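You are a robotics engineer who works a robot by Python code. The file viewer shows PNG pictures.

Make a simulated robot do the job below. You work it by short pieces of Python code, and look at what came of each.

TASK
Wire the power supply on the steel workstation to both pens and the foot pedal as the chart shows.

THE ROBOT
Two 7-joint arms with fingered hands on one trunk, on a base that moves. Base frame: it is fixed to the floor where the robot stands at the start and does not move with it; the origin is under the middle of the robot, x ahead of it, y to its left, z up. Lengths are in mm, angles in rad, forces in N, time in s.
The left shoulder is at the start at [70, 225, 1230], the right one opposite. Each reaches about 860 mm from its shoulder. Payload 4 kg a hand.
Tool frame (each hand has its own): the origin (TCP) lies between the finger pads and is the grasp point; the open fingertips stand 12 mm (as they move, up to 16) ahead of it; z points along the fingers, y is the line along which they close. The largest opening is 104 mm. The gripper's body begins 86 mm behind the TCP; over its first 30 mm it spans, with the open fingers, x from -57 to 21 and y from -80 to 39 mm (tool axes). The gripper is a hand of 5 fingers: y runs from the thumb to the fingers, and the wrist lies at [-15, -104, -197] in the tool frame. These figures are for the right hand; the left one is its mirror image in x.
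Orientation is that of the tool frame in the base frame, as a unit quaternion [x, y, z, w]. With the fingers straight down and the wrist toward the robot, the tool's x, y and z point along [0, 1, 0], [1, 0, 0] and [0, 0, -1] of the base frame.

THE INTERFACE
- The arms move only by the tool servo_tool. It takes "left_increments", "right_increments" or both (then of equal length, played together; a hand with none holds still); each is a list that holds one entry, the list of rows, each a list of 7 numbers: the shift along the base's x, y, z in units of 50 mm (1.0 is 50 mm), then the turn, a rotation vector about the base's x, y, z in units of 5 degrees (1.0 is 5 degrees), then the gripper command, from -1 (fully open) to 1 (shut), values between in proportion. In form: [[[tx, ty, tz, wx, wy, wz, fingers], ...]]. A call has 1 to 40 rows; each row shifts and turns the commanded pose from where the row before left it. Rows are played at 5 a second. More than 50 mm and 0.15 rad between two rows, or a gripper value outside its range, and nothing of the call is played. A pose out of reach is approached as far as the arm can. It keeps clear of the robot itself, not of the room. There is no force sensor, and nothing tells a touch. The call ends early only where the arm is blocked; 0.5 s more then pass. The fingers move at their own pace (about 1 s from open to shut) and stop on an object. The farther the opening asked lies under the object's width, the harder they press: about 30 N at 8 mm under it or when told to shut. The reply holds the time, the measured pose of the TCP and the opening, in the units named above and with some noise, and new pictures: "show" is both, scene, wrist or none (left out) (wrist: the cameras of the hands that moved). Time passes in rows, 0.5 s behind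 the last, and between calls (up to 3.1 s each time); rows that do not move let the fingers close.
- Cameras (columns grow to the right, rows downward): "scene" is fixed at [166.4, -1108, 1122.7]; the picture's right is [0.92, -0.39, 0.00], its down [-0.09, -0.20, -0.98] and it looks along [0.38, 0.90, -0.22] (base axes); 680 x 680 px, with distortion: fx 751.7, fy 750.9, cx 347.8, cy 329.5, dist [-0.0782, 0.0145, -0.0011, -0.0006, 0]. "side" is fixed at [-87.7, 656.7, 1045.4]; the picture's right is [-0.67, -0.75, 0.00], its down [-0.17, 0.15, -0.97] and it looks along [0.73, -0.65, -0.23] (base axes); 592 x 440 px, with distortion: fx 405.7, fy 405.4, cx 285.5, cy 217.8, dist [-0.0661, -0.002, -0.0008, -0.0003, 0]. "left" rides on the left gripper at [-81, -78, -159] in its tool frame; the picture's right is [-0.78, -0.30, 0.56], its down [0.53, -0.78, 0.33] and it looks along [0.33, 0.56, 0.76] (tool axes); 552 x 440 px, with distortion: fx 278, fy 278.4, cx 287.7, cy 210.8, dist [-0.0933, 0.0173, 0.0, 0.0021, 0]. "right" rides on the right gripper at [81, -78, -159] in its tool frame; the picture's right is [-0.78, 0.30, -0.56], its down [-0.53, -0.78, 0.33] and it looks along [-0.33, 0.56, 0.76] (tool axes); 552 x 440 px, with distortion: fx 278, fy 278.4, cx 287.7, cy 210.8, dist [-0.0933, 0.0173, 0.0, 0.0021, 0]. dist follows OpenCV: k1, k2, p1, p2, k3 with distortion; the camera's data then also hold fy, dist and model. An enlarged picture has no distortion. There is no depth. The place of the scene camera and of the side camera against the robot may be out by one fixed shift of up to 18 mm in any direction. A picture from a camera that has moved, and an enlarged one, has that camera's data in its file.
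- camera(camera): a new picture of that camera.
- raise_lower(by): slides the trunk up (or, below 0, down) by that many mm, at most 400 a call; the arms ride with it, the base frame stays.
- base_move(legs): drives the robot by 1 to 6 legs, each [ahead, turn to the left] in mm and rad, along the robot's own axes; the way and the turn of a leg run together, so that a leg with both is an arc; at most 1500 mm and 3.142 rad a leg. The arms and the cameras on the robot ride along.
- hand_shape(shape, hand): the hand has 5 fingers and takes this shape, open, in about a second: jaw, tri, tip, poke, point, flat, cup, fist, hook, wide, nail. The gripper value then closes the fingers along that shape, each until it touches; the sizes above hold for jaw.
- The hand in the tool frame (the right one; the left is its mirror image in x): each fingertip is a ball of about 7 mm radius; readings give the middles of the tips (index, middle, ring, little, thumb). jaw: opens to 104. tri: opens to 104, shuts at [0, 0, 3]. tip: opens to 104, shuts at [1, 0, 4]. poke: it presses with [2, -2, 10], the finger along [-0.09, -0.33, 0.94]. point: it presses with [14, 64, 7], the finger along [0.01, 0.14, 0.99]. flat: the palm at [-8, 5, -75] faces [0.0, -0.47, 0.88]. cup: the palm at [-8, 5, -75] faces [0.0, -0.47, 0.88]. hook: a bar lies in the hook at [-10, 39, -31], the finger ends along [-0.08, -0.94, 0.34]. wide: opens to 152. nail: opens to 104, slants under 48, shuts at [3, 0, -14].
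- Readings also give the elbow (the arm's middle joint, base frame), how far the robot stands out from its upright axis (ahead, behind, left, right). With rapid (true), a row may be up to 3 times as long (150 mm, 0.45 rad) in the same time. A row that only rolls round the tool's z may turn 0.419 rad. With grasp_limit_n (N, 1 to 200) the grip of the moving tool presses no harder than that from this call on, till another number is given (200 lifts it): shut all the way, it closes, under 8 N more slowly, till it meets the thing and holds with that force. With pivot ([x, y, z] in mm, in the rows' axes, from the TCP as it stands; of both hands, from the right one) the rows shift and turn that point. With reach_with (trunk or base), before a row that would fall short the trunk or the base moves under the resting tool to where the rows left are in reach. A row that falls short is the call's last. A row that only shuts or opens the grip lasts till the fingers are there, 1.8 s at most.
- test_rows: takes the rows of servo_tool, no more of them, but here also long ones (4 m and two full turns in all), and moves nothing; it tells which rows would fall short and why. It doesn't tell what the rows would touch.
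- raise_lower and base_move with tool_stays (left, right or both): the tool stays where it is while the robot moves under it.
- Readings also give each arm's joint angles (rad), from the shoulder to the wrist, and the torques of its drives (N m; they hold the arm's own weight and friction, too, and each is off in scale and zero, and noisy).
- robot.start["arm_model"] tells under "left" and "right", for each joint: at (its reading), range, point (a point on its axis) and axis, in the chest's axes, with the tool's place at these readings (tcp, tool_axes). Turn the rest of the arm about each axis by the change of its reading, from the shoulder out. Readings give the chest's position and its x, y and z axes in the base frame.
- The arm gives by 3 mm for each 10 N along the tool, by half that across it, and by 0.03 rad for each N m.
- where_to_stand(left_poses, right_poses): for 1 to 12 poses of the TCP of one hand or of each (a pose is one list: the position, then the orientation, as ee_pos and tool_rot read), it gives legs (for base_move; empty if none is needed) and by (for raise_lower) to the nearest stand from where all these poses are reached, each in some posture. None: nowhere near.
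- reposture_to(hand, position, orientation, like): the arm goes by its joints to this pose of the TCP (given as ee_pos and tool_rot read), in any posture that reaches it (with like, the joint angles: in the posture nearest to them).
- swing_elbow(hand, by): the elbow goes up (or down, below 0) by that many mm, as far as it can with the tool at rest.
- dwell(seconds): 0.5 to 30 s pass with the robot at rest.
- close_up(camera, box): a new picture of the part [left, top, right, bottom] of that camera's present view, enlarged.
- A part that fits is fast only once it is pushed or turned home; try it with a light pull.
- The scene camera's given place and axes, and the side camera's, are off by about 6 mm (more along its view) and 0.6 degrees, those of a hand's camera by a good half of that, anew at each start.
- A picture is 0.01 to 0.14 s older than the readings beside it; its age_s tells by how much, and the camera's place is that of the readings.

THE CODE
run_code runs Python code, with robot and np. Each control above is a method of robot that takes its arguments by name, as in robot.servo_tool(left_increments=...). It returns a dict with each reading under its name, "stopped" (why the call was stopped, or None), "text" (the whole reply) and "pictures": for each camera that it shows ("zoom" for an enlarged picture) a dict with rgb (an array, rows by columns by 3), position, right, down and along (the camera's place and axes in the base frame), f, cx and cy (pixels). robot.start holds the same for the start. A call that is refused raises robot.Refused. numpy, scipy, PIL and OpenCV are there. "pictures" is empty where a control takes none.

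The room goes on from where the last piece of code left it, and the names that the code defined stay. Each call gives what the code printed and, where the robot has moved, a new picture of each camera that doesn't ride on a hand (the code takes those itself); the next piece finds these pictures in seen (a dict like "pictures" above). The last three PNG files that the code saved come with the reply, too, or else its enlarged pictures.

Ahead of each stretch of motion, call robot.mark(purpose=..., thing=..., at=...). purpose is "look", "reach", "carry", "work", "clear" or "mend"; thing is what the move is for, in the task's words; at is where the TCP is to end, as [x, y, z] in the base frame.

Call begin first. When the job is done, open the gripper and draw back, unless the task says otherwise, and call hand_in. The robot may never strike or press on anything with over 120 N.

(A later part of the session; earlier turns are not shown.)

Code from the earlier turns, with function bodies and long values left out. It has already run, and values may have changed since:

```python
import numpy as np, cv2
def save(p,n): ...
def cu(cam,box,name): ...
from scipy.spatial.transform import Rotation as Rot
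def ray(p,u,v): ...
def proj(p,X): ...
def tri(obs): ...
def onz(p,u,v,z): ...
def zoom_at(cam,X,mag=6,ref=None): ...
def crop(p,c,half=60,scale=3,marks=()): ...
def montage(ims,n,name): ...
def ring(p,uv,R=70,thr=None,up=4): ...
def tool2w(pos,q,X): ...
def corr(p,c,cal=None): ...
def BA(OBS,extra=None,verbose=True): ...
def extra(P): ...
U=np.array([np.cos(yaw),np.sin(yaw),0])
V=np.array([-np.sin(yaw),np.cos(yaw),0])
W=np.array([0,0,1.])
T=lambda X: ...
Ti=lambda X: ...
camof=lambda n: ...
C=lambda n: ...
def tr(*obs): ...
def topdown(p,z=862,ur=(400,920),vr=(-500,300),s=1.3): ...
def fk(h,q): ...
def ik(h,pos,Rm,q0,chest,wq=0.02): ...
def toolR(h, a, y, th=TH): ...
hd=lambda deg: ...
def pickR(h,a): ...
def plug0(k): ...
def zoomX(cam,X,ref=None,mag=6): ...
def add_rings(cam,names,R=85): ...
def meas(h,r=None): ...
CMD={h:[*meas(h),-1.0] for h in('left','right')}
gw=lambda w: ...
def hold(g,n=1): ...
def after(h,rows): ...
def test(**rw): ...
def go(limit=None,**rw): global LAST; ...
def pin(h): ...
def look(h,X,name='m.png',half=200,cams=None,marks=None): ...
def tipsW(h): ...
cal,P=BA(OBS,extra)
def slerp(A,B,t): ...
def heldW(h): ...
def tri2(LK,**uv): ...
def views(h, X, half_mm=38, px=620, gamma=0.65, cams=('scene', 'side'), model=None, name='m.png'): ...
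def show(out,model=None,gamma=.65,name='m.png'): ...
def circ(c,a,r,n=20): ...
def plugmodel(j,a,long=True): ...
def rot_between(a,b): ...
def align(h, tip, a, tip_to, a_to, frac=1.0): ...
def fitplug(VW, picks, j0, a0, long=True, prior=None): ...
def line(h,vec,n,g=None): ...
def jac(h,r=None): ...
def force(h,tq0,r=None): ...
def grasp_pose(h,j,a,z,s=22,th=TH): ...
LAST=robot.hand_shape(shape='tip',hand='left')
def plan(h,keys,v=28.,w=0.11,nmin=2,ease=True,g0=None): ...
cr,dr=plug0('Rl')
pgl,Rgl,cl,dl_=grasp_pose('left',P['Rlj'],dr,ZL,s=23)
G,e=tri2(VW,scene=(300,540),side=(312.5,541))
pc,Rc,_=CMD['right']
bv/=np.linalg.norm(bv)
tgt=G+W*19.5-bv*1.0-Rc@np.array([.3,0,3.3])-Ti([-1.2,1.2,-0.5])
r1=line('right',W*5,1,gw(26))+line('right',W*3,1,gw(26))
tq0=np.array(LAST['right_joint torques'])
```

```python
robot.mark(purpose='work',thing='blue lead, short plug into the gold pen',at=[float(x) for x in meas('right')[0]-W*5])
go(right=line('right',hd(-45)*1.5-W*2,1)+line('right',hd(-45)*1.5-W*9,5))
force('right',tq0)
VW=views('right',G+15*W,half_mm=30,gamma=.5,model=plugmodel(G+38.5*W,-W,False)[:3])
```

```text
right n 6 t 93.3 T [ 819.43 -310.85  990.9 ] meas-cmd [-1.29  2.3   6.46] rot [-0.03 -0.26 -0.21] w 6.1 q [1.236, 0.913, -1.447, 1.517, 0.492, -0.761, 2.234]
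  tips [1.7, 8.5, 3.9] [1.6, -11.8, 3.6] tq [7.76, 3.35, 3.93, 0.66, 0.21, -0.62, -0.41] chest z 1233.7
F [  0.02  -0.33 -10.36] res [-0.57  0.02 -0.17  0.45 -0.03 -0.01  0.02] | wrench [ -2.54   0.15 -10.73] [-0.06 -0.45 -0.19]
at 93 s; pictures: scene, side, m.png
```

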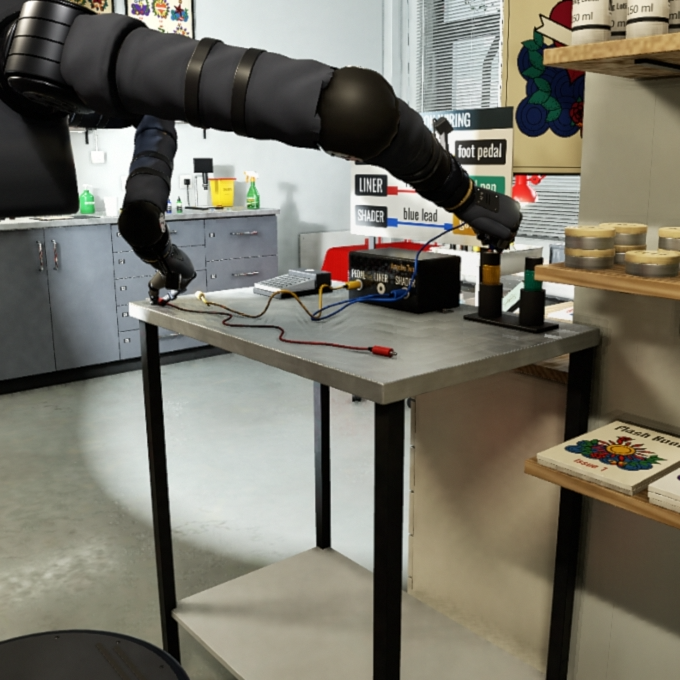

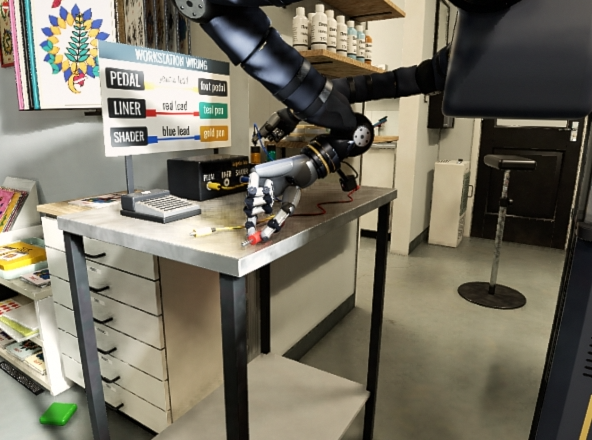

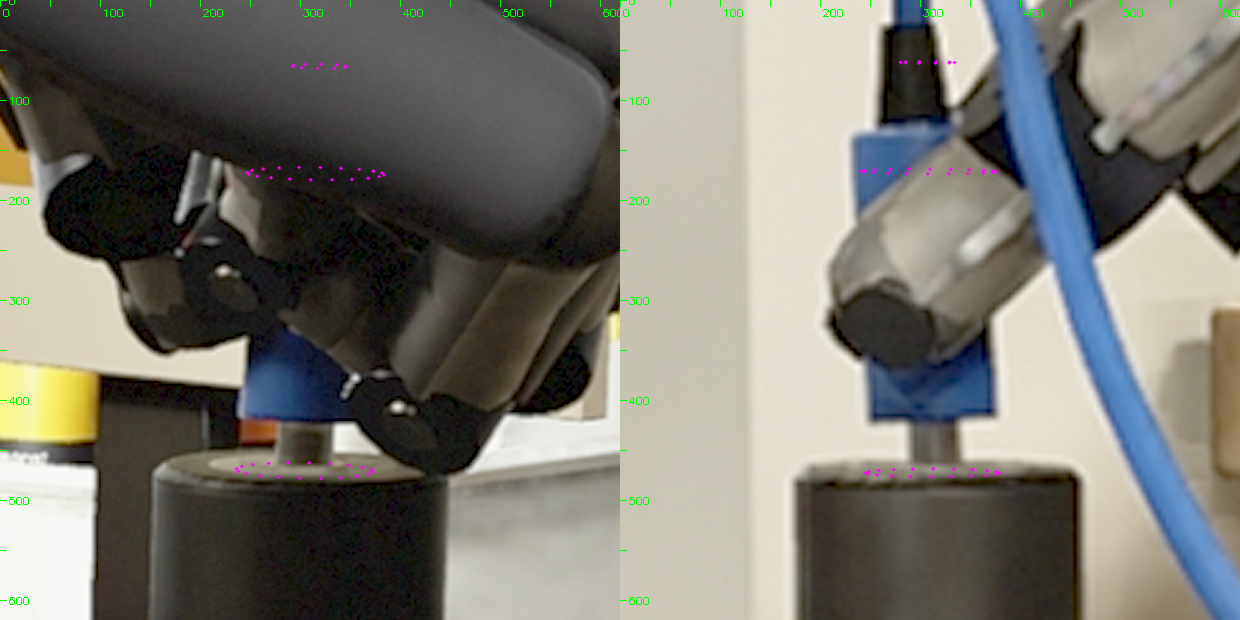

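```python
go(right=line('right',bv*1.5-W*1,1)+line('right',-W*5,3))
force('right',tq0)
VW=views('right',G+15*W,half_mm=30,gamma=.5,model=plugmodel(G+38.5*W,-W,False)[:3])
```

```text
right n 4 t 94.4 T [ 818.02 -312.83  987.8 ] meas-cmd [-1.56  1.28  9.36] rot [ 0.11 -0.38 -0.14] w 6.2 q [1.225, 0.915, -1.445, 1.513, 0.48, -0.752, 2.241]
  tips [1.7, 8.5, 3.9] [3.0, -11.9, 3.2] tq [7.05, 2.88, 3.57, -0.32, 0.24, -0.79, -0.46] chest z 1233.7
F [  2.84  -0.54 -12.92] res [-0.3  -0.32  0.19  0.23 -0.02 -0.01 -0.  ] | wrench [  2.53   0.2  -12.87] [-0.11 -0.05 -0.17]
at 95 s; pictures: scene, side, m.png
```

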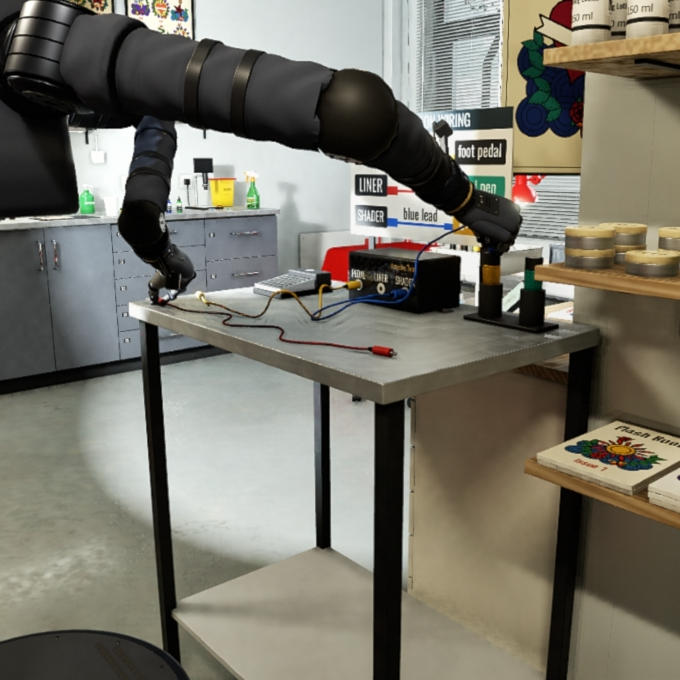

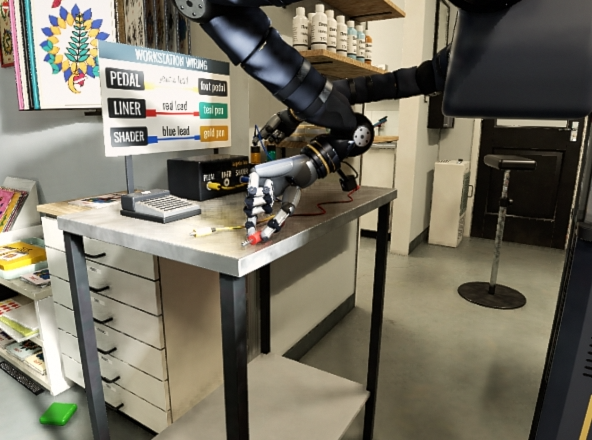

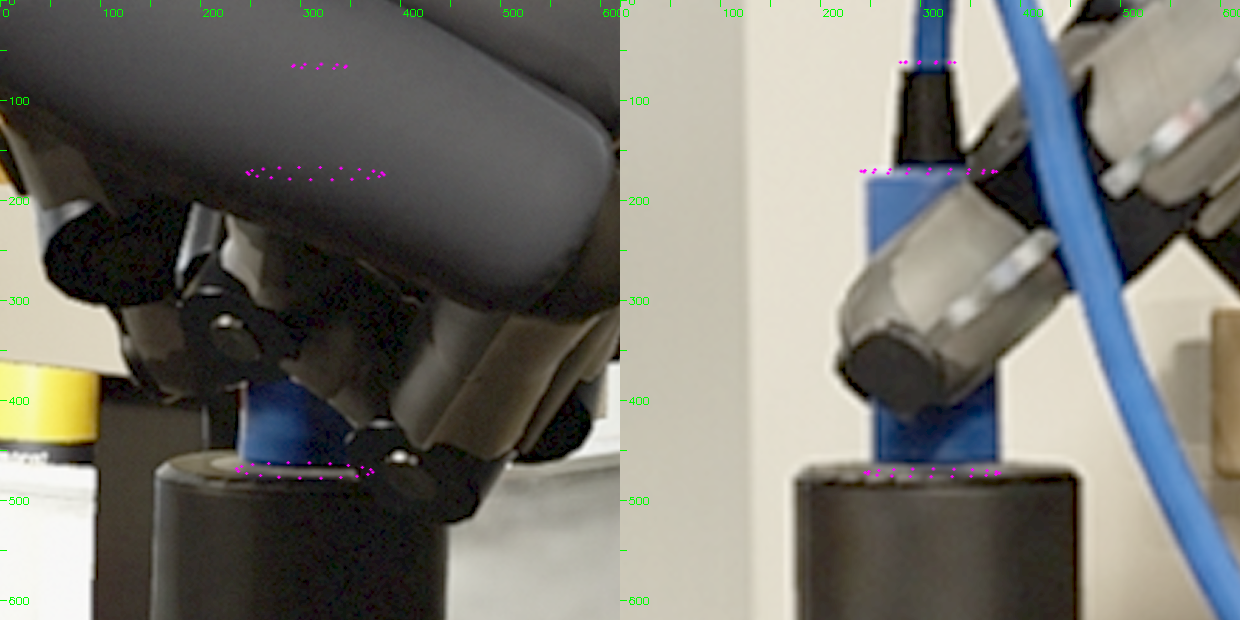

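```python
go(right=line('right',W*9.5-hd(-45)*1.2,3)+line('right',W*3,2))
force('right',tq0)
VW=views('right',G+15*W,half_mm=30,gamma=.5,model=plugmodel(G+38.5*W,-W,False)[:3])
VW2=views('left',cl,half_mm=45,gamma=.8,model=plugmodel(P['Rlj'],dr)+list(tipsW('left')),name='m2.png')
print(LAST['left_fingertips'],LAST['left_grip_width'],T(meas('left')[0]),T(CMD['left'][0]))
```

```text
right n 5 t 96.0 T [ 817.59 -311.46  988.9 ] meas-cmd [-1.14  1.81 -2.04] rot [-0.13  0.24 -0.21] w 5.5 q [1.234, 0.918, -1.442, 1.529, 0.501, -0.773, 2.224]
  tips [0.1, 8.9, 4.9] [-1.1, -13.1, 2.9] tq [15.65, 4.03, 9.18, 1.1, -0.58, 0.3, -0.16] chest z 1232.3
F [-3.   -0.74  1.23] res [ 0.46 -0.04  0.07 -0.29  0.    0.01 -0.03] | wrench [-1.24 -1.01  1.48] [0.01 0.3  0.13]
[[-1.1, 10.7, 3.8], [9.4, -1.9, -59.0], [24.9, -3.4, -65.9], [37.1, -5.0, -69.6], [-0.6, -11.7, 3.0]] 9.6 [462.5  172.05 873.4 ] [464.15 171.08 871.84]
at 96 s; pictures: scene, side, m.png, m2.png
```

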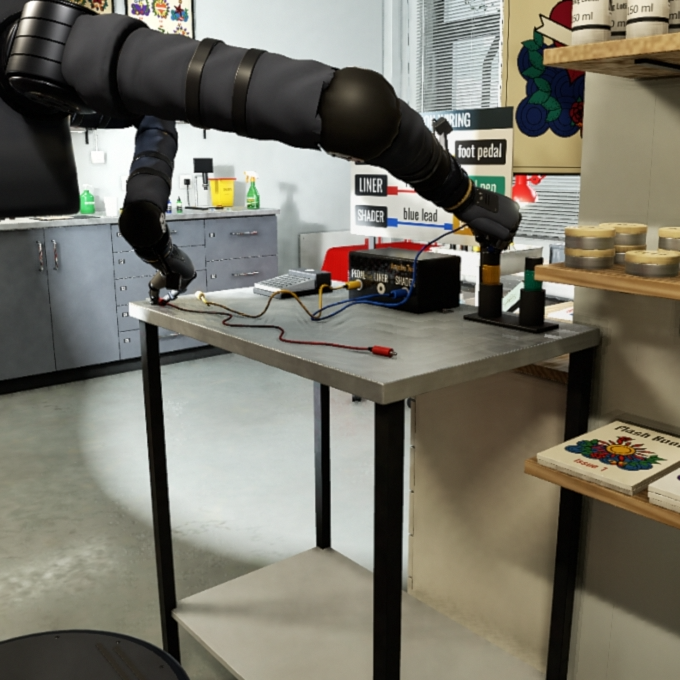

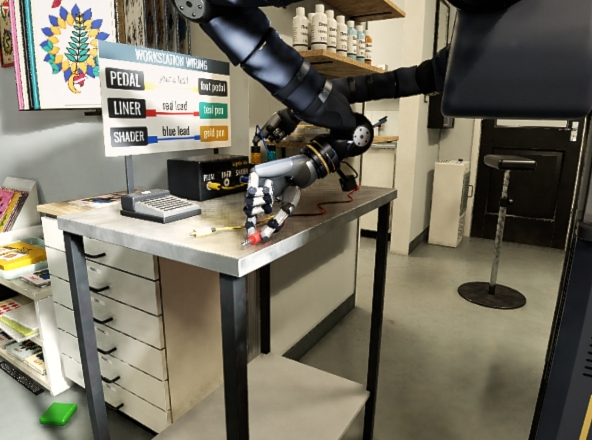

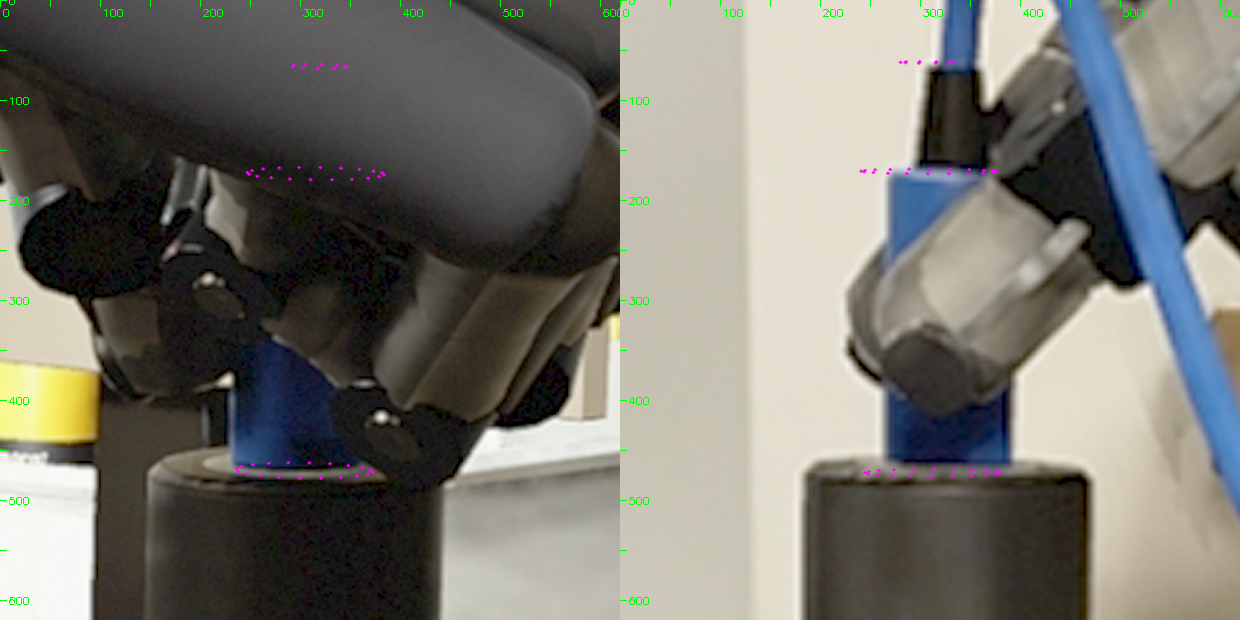

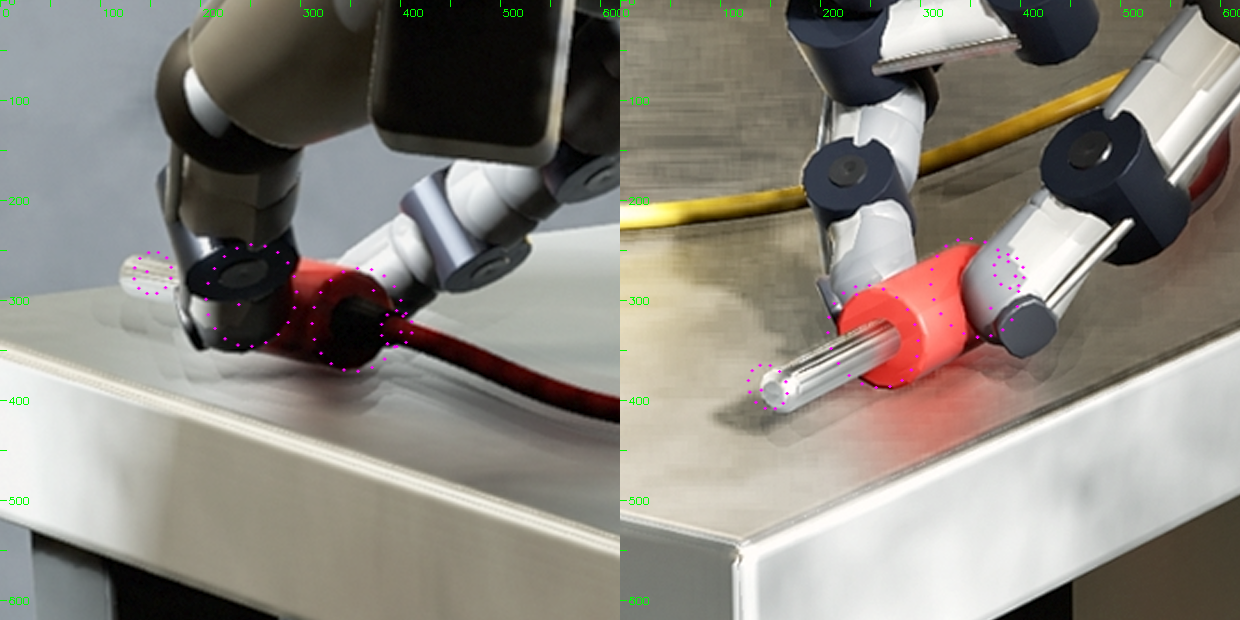

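```python
pr,Rr,_=CMD['right']
cs,ds=plug0('Rs'); Rw=pickR('right',ds)
robot.mark(purpose='clear',thing='blue lead, short plug',at=[float(x) for x in Ti([530,-385,1045])])
rr=line('right',-W*1.5,1,gw(30))+hold(gw(30),1)
sv=CMD['right']; CMD['right']=after('right',rr)
rr+=plan('right',[(pr+bv*45+W*22,Rr,None),(Ti([680,-375,1045]),slerp(Rr,Rw,.3),None),(Ti([530,-385,1045]),Rw,gw(36))],v=28,w=.11); CMD['right']=sv
test(right=rr); go(right=rr)
VW=views('right',G+15*W,half_mm=45,gamma=.6,model=plugmodel(G+38.5*W,-W,False)[:3])
cu('scene',[185,215,530,375],'s_all')
```

```text
every row is in reach
right fingertips at the last pose, as now bent (base frame): [[625.0, -219.0, 1040.0], [599.0, -187.0, 1092.0], [600.0, -194.0, 1109.0], [600.0, -200.0, 1121.0], [605.0, -227.0, 1043.0]]
right n 23 t 101.0 T [ 528.21 -382.86 1044.  ] meas-cmd [-1.79  2.14 -1.  ] rot [-0.23  0.1   0.22] w 35.4 q [1.532, 1.26, -1.698, 2.473, 0.496, -1.749, 0.775]
  tips [1.1, 24.6, 4.0] [-0.6, -25.6, 2.0] tq [8.37, 0.41, 7.3, 0.37, -0.87, -0.22, 0.0] chest z 1232.3
at 101 s; pictures: scene, side, m.png, s_all.png
```

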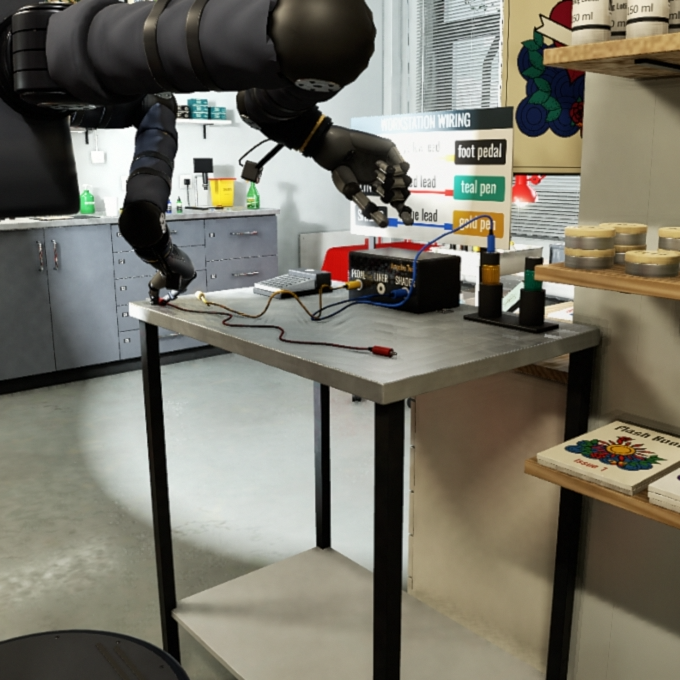

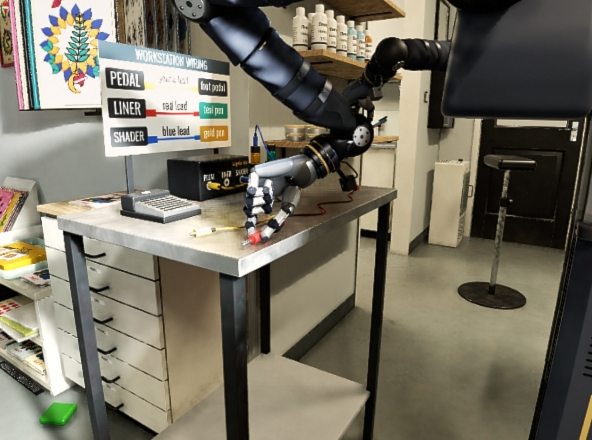

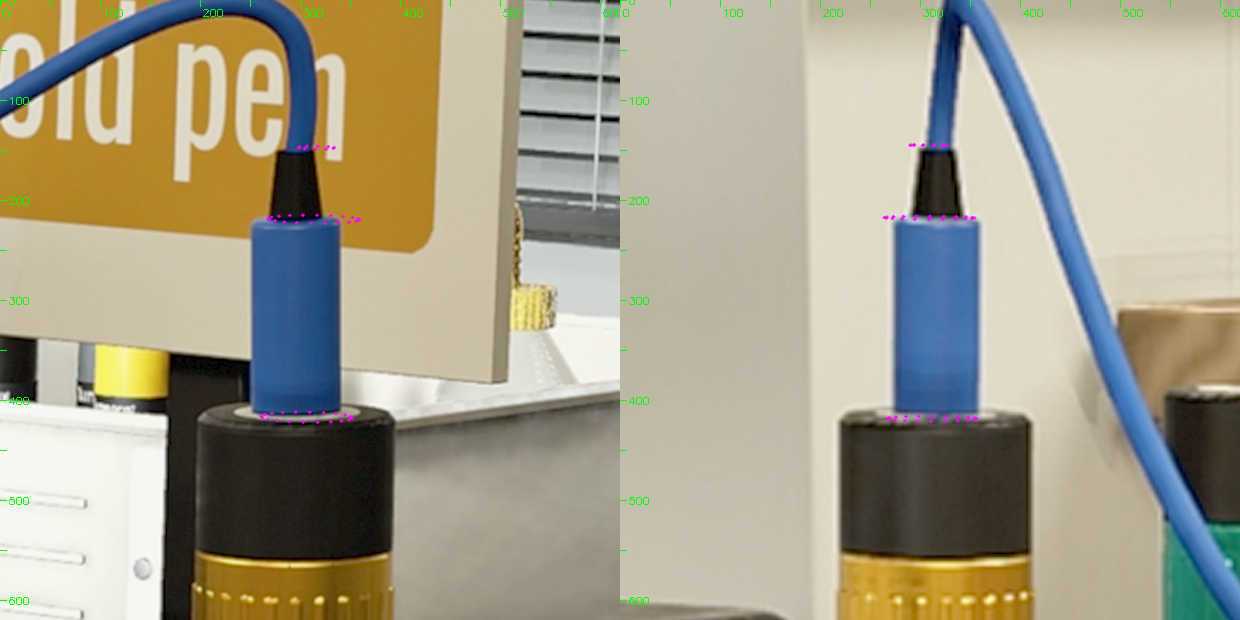

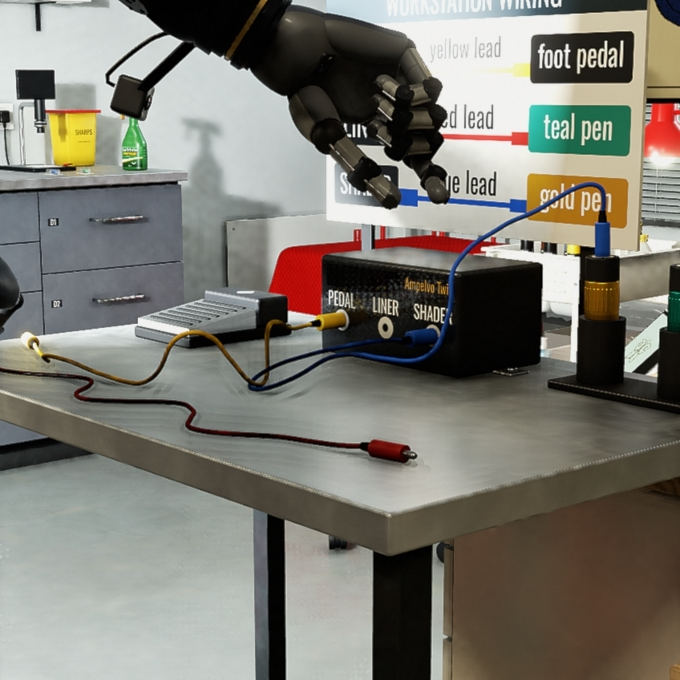

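```python
p,Rm=meas('left')
jr=P['Rlj']; tr_=jr+68*dr-U*2
HL={'t':Rm.T@(tr_-p),'j':Rm.T@(jr-p)}; print(HL)
Ri=pickR('left',U); pi=P['liner']-15*U-Ri@HL['t']+W*2; print(T(pi))
p0,Rg,_=CMD['left']
rows=plan('left',[(p0+W*45,Rg,None),(Ti([565,65,975]),slerp(Rg,Ri,.5),None),(Ti([675,-85,955]),slerp(Rg,Ri,.97),None),(pi,Ri,None)],v=22,w=.09)
test(left=rows)
robot.mark(purpose='carry',thing='red lead, long plug to the LINER socket',at=[float(x) for x in pi+U*44])
go(limit=14,left=rows)
HELD=HL; j,t=heldW('left'); a=(t-j)/68
VW=views('left',P['liner']-42*U,half_mm=50,cams=('scene','side','left'),gamma=.6,model=plugmodel(j,a))
```

```text
{'t': array([30.03, -3.31, 35.3 ]), 'j': array([-18.34,  -1.41, -12.77])}
[ 696.23 -110.4   901.78]
every row is in reach
left fingertips at the last pose, as now bent (base frame): [[704.0, 79.0, 898.0], [664.0, 80.0, 950.0], [670.0, 84.0, 966.0], [675.0, 87.0, 977.0], [696.0, 100.0, 900.0]]
left n 26 t 106.6 T [ 696.14 -110.39  901.7 ] meas-cmd [-0.09  0.01 -0.08] rot [ 0.01 -0.15  0.18] w 10.0 q [1.524, 0.182, -2.101, 1.534, 0.244, -0.478, 0.576]
  tips [-1.1, 10.7, 3.8] [-0.4, -12.0, 3.4] tq [18.16, 0.24, 7.77, 0.04, -0.55, 0.13, 0.05] chest z 1238.7
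at 107 s; pictures: scene, side, m.png, b_m.png
```

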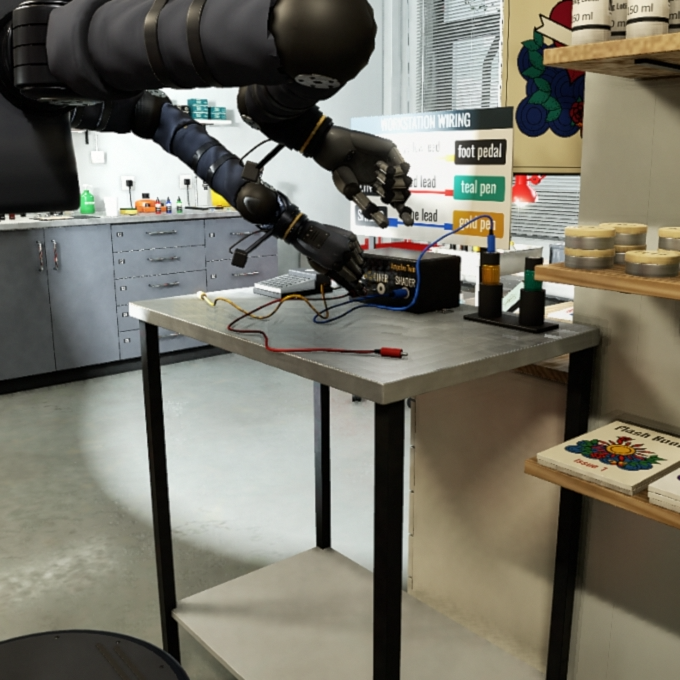

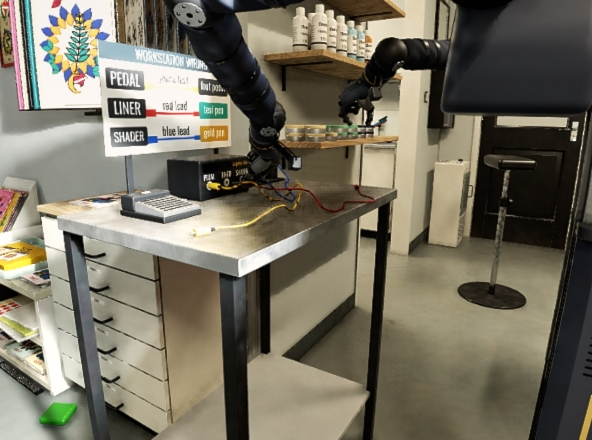

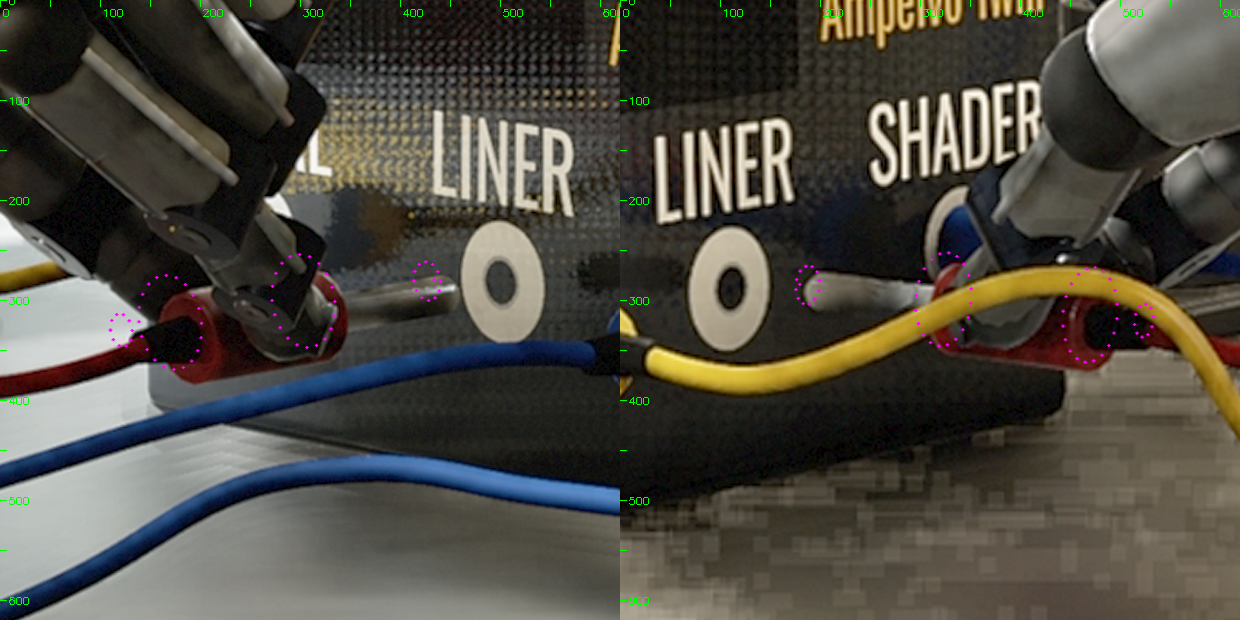

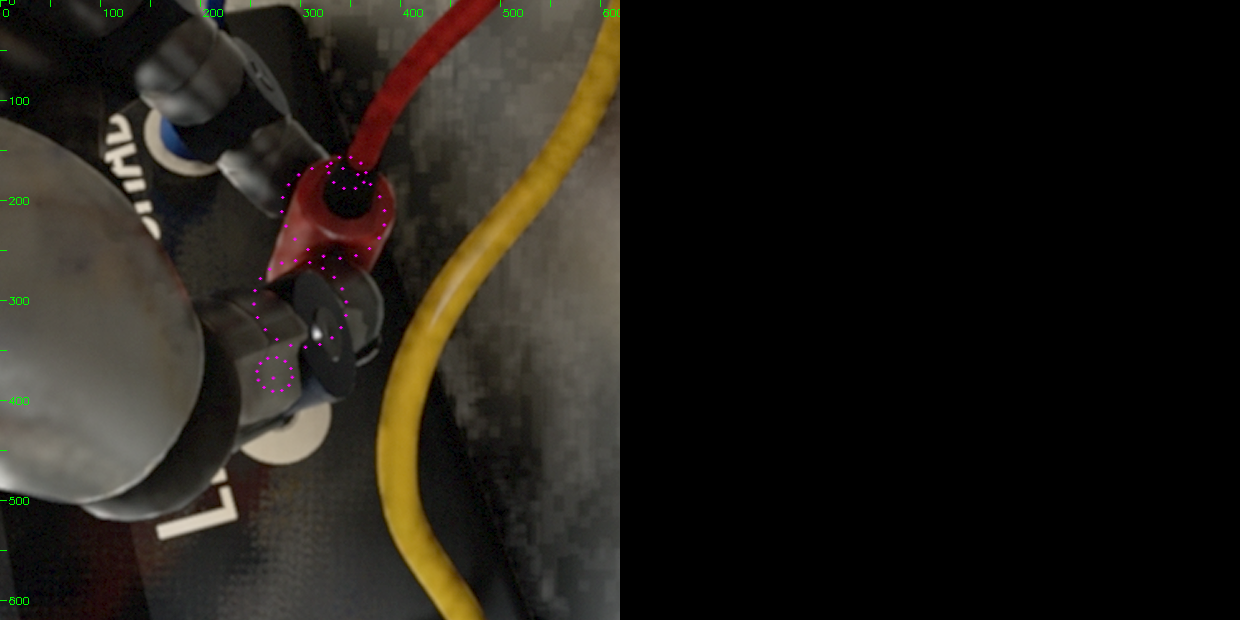

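```python
j,a=fitplug(VW,[('scene',66.4,441,294),('scene',0,139,348),('scene',10.3,190,337),('scene',38.3,316,311),('side',66.4,199,290),('side',10.3,472,325),('side',38.3,340,306)],j,a)
print(T(P['liner']))
show({k:VW[k] for k in('scene','side')},plugmodel(j,a)+[circ(P['liner'],U,10,30)],.5,name='m2.png')
pn,Rn=align('left',j+68*a,a,P['liner']-3*U+W*0.1,U)
print(T(pn-CMD['left'][0]),np.degrees(Rot.from_matrix(Rn@CMD['left'][1].T).as_rotvec()))
for x in tipsW('left'):
    s=(x-j)@a; print(s,T(x-j-s*a))
```

```text
res [[2.9, -2.8], [-0.5, -1.9], [-2.9, 0.3], [1.0, 3.0], [-1.5, 0.3], [5.8, -0.1], [-4.1, 1.4]]
j [ 675.07 -112.26  895.4 ] tip [ 743.04 -110.37  896.72] axis [1.   0.03 0.02] deg [88.06  1.59  1.11]
[ 757.42 -107.09  896.05]
[11.51  4.57  0.34] [-0.31  1.07 -1.59]
22.816861266338908 [ 0.22 -9.46  2.39]
23.601681931680325 [-0.43 13.21  3.16]
at 107 s; pictures: m2.png
```

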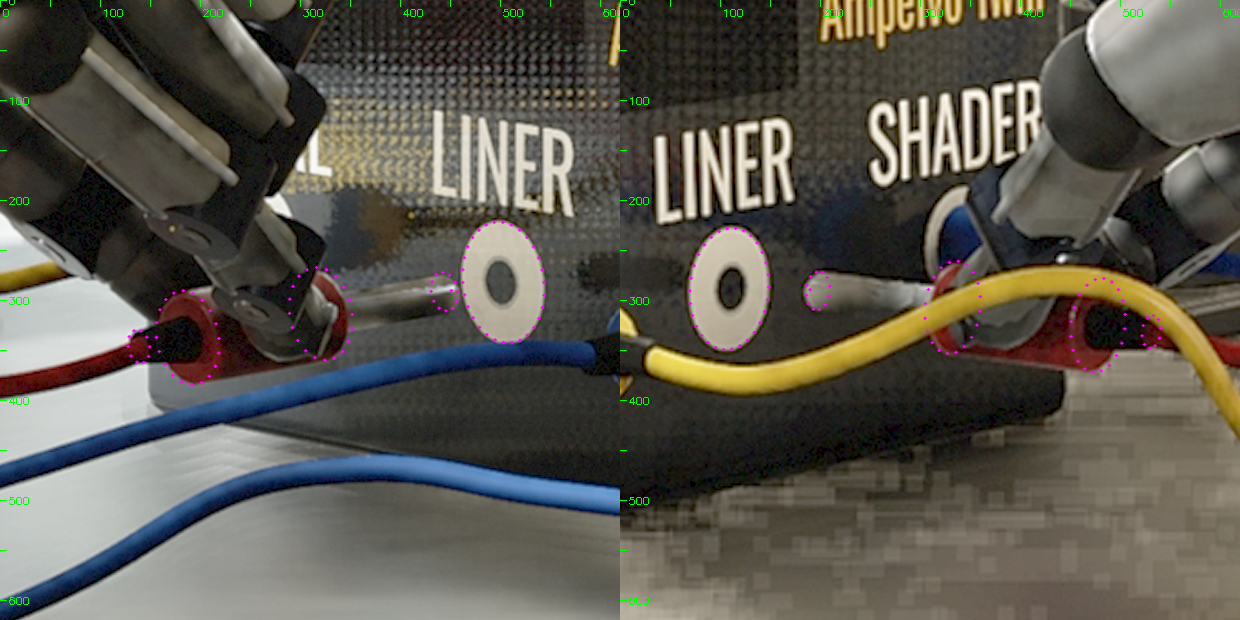

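```python
robot.mark(purpose='work',thing='red lead, long plug into the LINER socket',at=[float(x) for x in pn+U*32])
rows=plan('left',[(pn,Rn,None)],v=5,w=.04,ease=False)+line('left',U*8,3)
go(left=rows); tq0=np.array(LAST['left_joint torques'])
VW=views('left',P['liner']-28*U,half_mm=40,gamma=.5,model=plugmodel(P['liner']-63*U,U))
```

```text
left n 6 t 108.1 T [ 715.58 -105.54  902.2 ] meas-cmd [-0.16  0.29  0.09] rot [ 0.32 -0.13  0.21] w 10.2 q [1.555, 0.168, -2.138, 1.456, 0.307, -0.361, 0.548]
  tips [-1.1, 10.7, 3.8] [-0.4, -12.0, 3.4] tq [20.11, 0.08, 7.43, -0.87, -0.31, 0.23, -0.07] chest z 1238.8
at 109 s; pictures: scene, side, m.png
```

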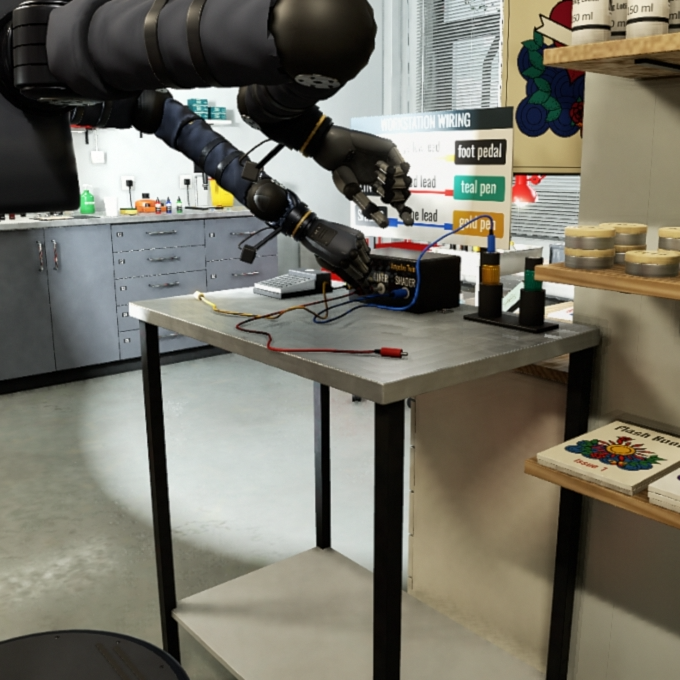

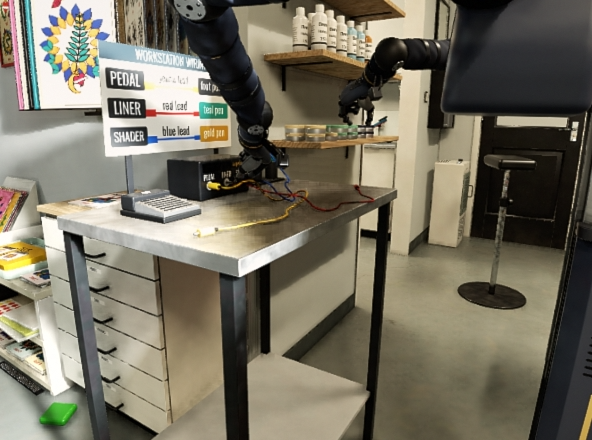

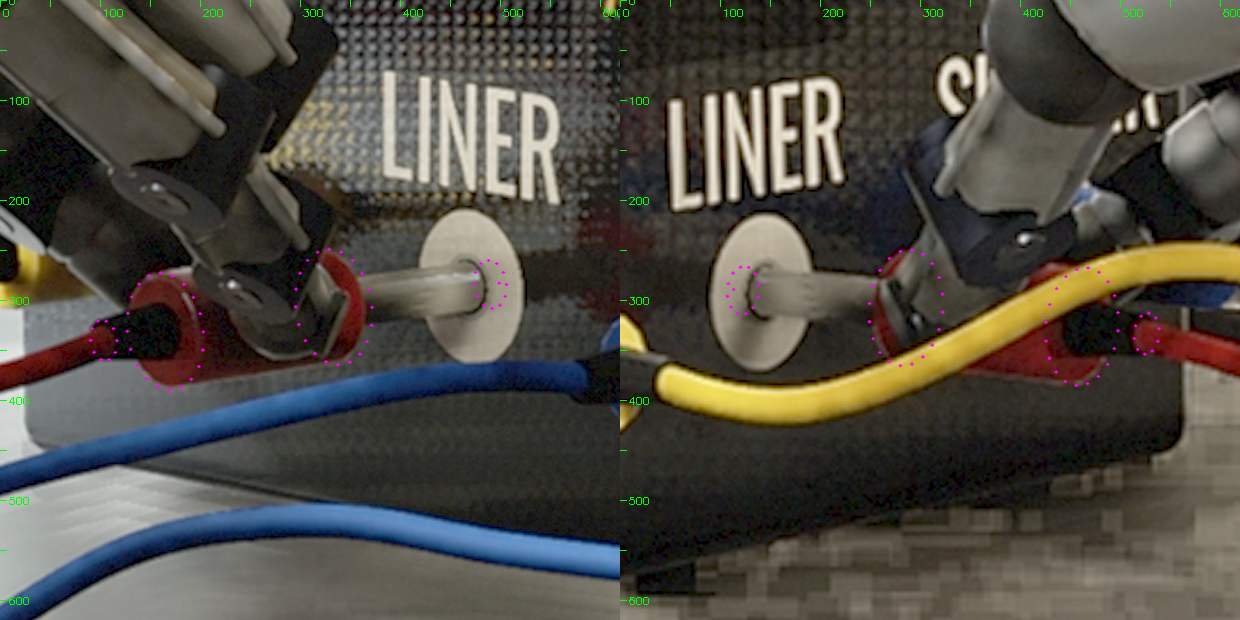

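```python
go(left=line('left',U*12,3))
go(limit=2,left=hold(1.0,1)+line('left',-W*2.8,2))
go(limit=26,left=hold(1.0,2))
VW=views('left',P['liner']-25*U,half_mm=35,gamma=.5,model=plugmodel(P['liner']-51*U,U)[:3])
```

```text
left n 3 t 110.0 T [ 724.12 -108.04  902.  ] meas-cmd [-3.61 -2.21 -0.11] rot [ 0.14  0.2  -0.15] w 10.5 q [1.56, 0.148, -2.154, 1.407, 0.333, -0.318, 0.541]
  tips [-1.1, 10.7, 3.8] [-0.8, -11.8, 2.1] tq [21.51, 1.74, 7.68, -3.23, -0.61, -0.6, -0.24] chest z 1238.0
left n 3 t 111.1 T [ 724.77 -107.6   901.  ] meas-cmd [-2.97 -1.77  1.69] rot [ 0.07  0.06 -0.04] w 8.8 q [1.555, 0.148, -2.152, 1.401, 0.328, -0.318, 0.539]
  tips [-1.1, 10.7, 3.8] [0.4, -13.6, 2.8] tq [18.65, 1.82, 6.89, -1.79, -0.45, -0.42, -0.15] chest z 1238.0
left n 2 t 112.0 T [ 727.26 -109.78  903.9 ] meas-cmd [-0.48 -3.95  4.59] rot [ 0.14 -0.21  0.01] w 7.4 q [1.559, 0.147, -2.149, 1.4, 0.328, -0.318, 0.538]
  tips [-2.4, 3.9, 2.0] [4.9, -0.8, -1.7] tq [14.03, 1.97, 2.25, 0.04, 0.31, -0.29, 0.05] chest z 1236.8
at 112 s; pictures: scene, side, m.png
```

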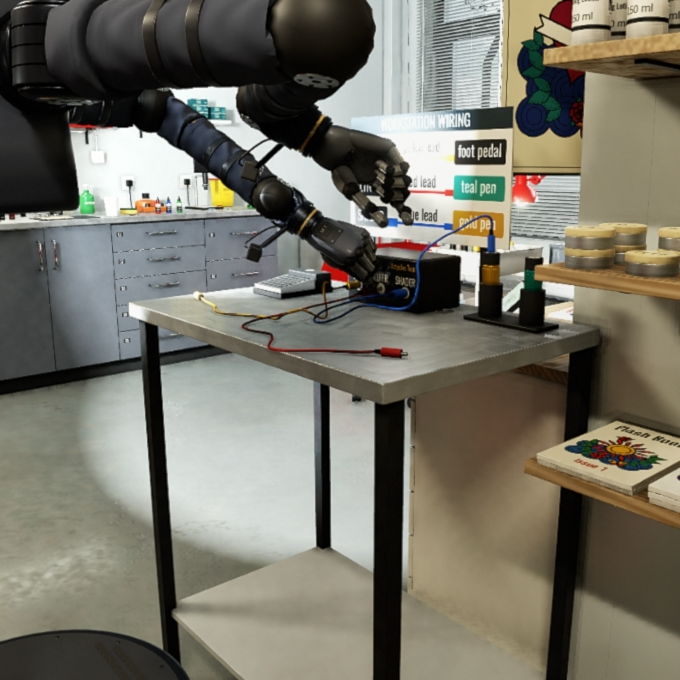

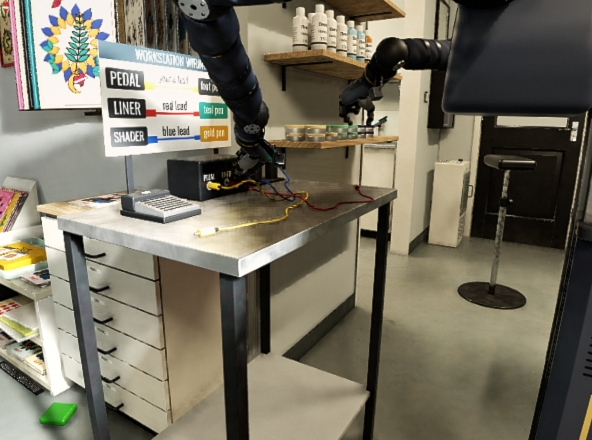

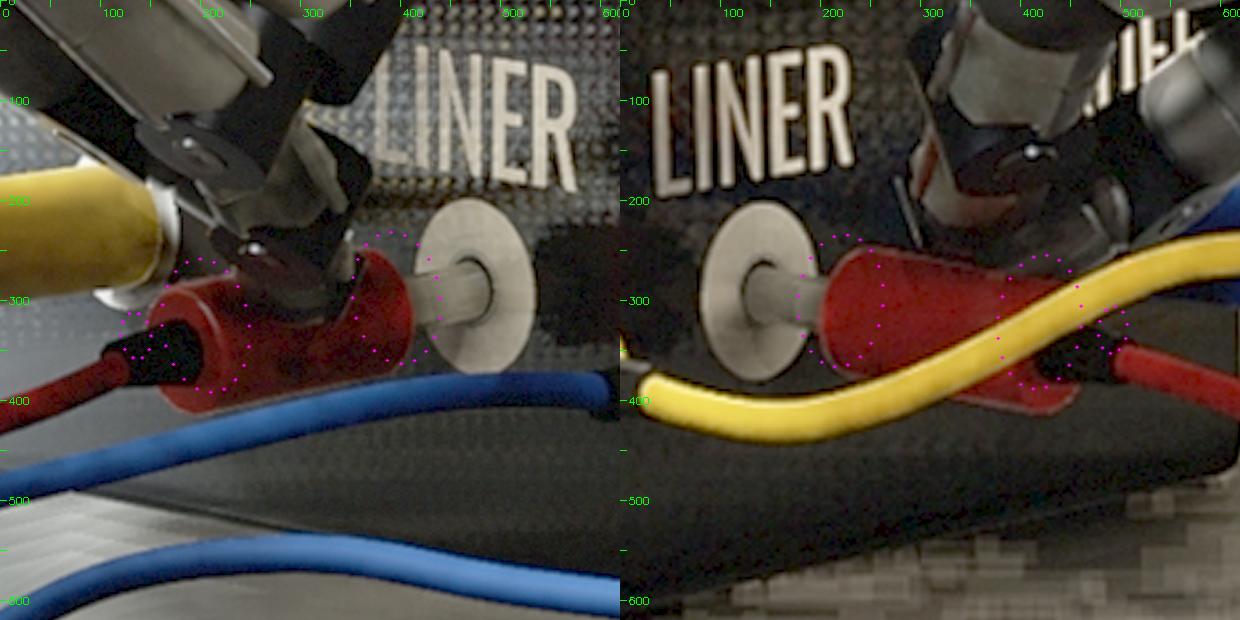

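```python
robot.mark(purpose='mend',thing='red lead, long plug in the LINER socket',at=[float(x) for x in CMD['left'][0]-W*2.2-U*3.5])
go(left=hold(gw(28),1)+line('left',-W*2.2-U*3.5-V*.3,2,gw(28)))
VW=views('left',P['liner']-28*U,half_mm=35,gamma=.5,cams=('scene','side','left'),model=plugmodel(P['liner']-54*U,U)[:3]+list(tipsW('left')))
```

```text
left n 3 t 113.4 T [ 723.81 -108.05  897.3 ] meas-cmd [-0.43 -1.92  0.19] rot [0.28 0.03 0.05] w 29.6 q [1.545, 0.152, -2.145, 1.407, 0.318, -0.326, 0.538]
  tips [-0.4, 21.7, 4.6] [0.2, -21.8, 3.8] tq [19.46, 0.72, 7.36, -0.67, -0.27, 0.1, -0.04] chest z 1237.4
at 113 s; pictures: scene, side, m.png, b_m.png
```

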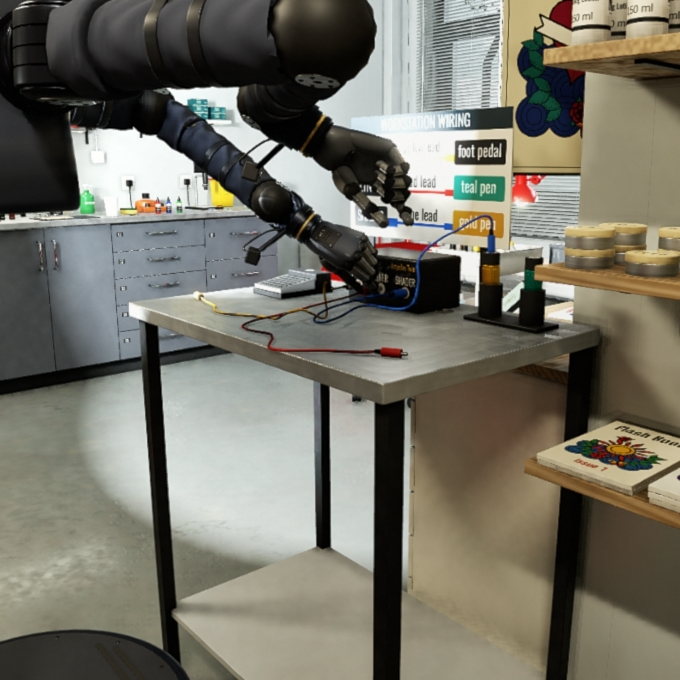

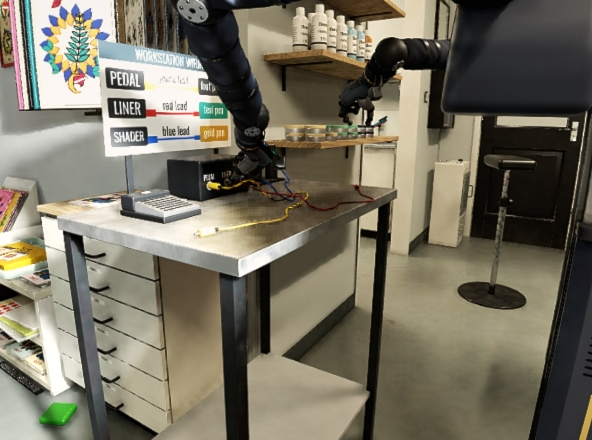

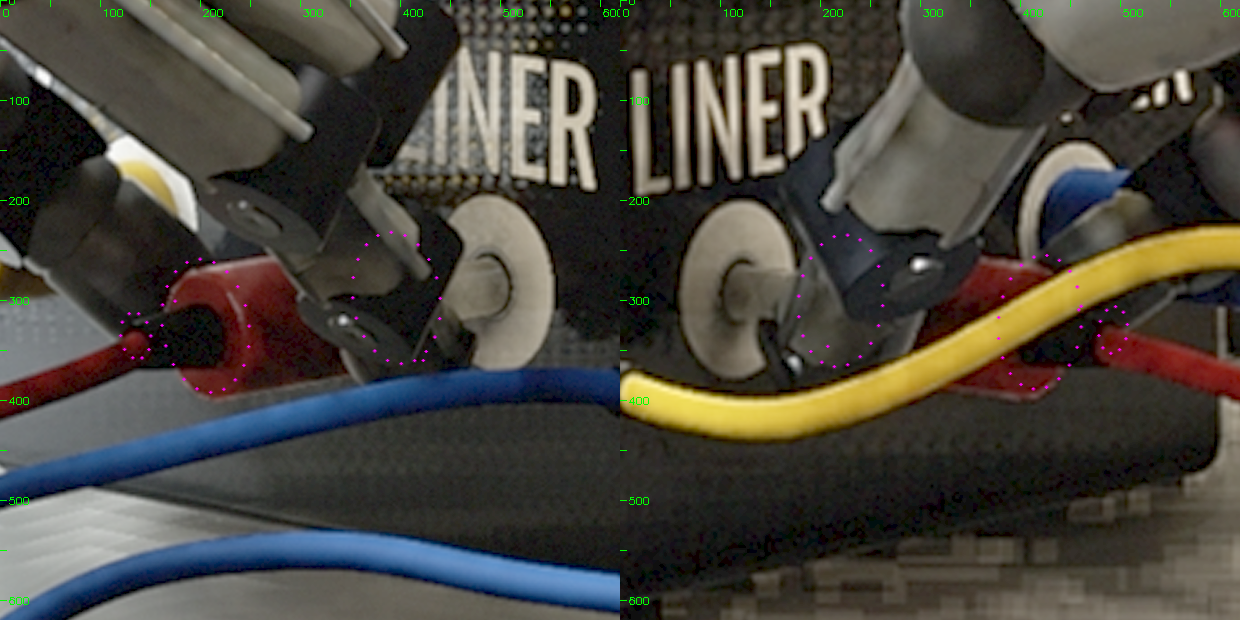

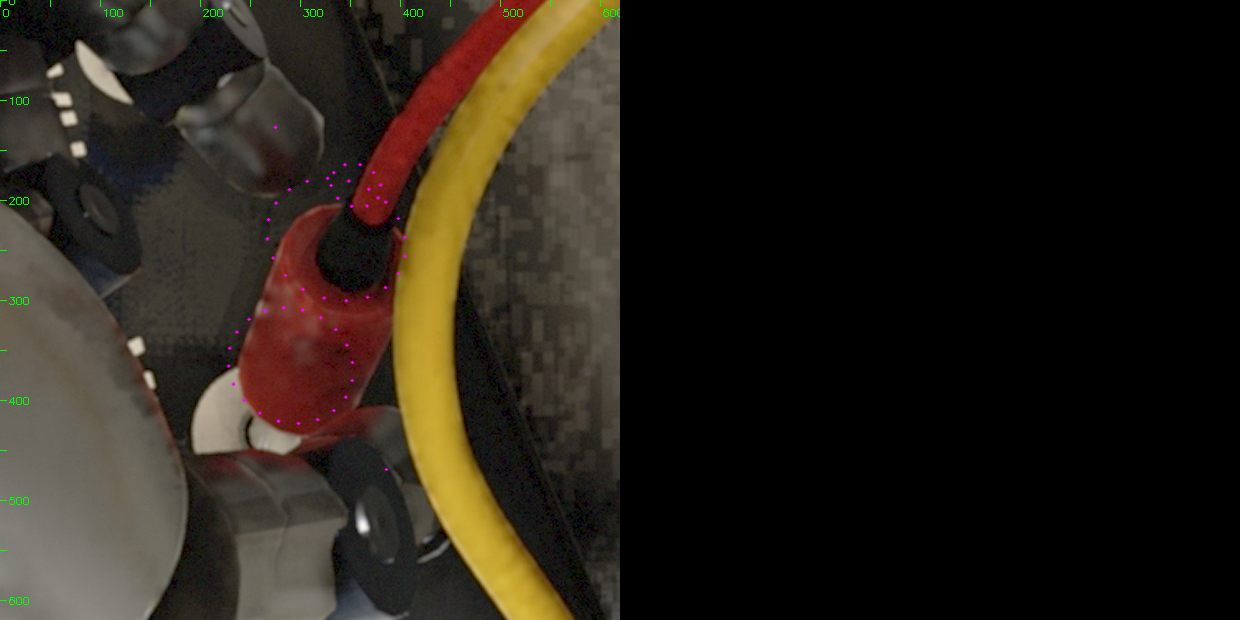

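```python
robot.mark(purpose='work',thing='red lead, long plug into the LINER socket',at=[float(x) for x in meas('left')[0]+U*15])
go(limit=26,left=line('left',V*.8-W*.3,1,gw(20))+hold(1.0,3)+line('left',U*12+V*1.0-W*.4,4,1.0)+line('left',U*12,5,1.0))
force('left',tq0)
VW=views('left',P['liner']-18*U,half_mm=35,gamma=.5,model=plugmodel(P['liner']-38*U,U)[:3])
```

```text
left n 13 t 117.1 T [ 740.19 -106.89  898.5 ] meas-cmd [-8.05 -2.56  2.09] rot [ 0.16  0.46 -0.4 ] w 14.6 q [1.555, 0.12, -2.176, 1.318, 0.361, -0.246, 0.527]
  tips [-0.9, 10.6, 2.0] [-2.9, -12.5, 2.0] tq [22.22, 3.13, 6.76, -5.75, -0.72, -1.36, -0.42] chest z 1236.2
F [11.8  -1.05 -3.71] res [ 0.23 -0.11 -0.11 -0.09  0.07  0.02 -0.05] | wrench [12.86 -1.64 -3.03] [ 0.53  0.53 -0.1 ]
at 117 s; pictures: scene, side, m.png
```

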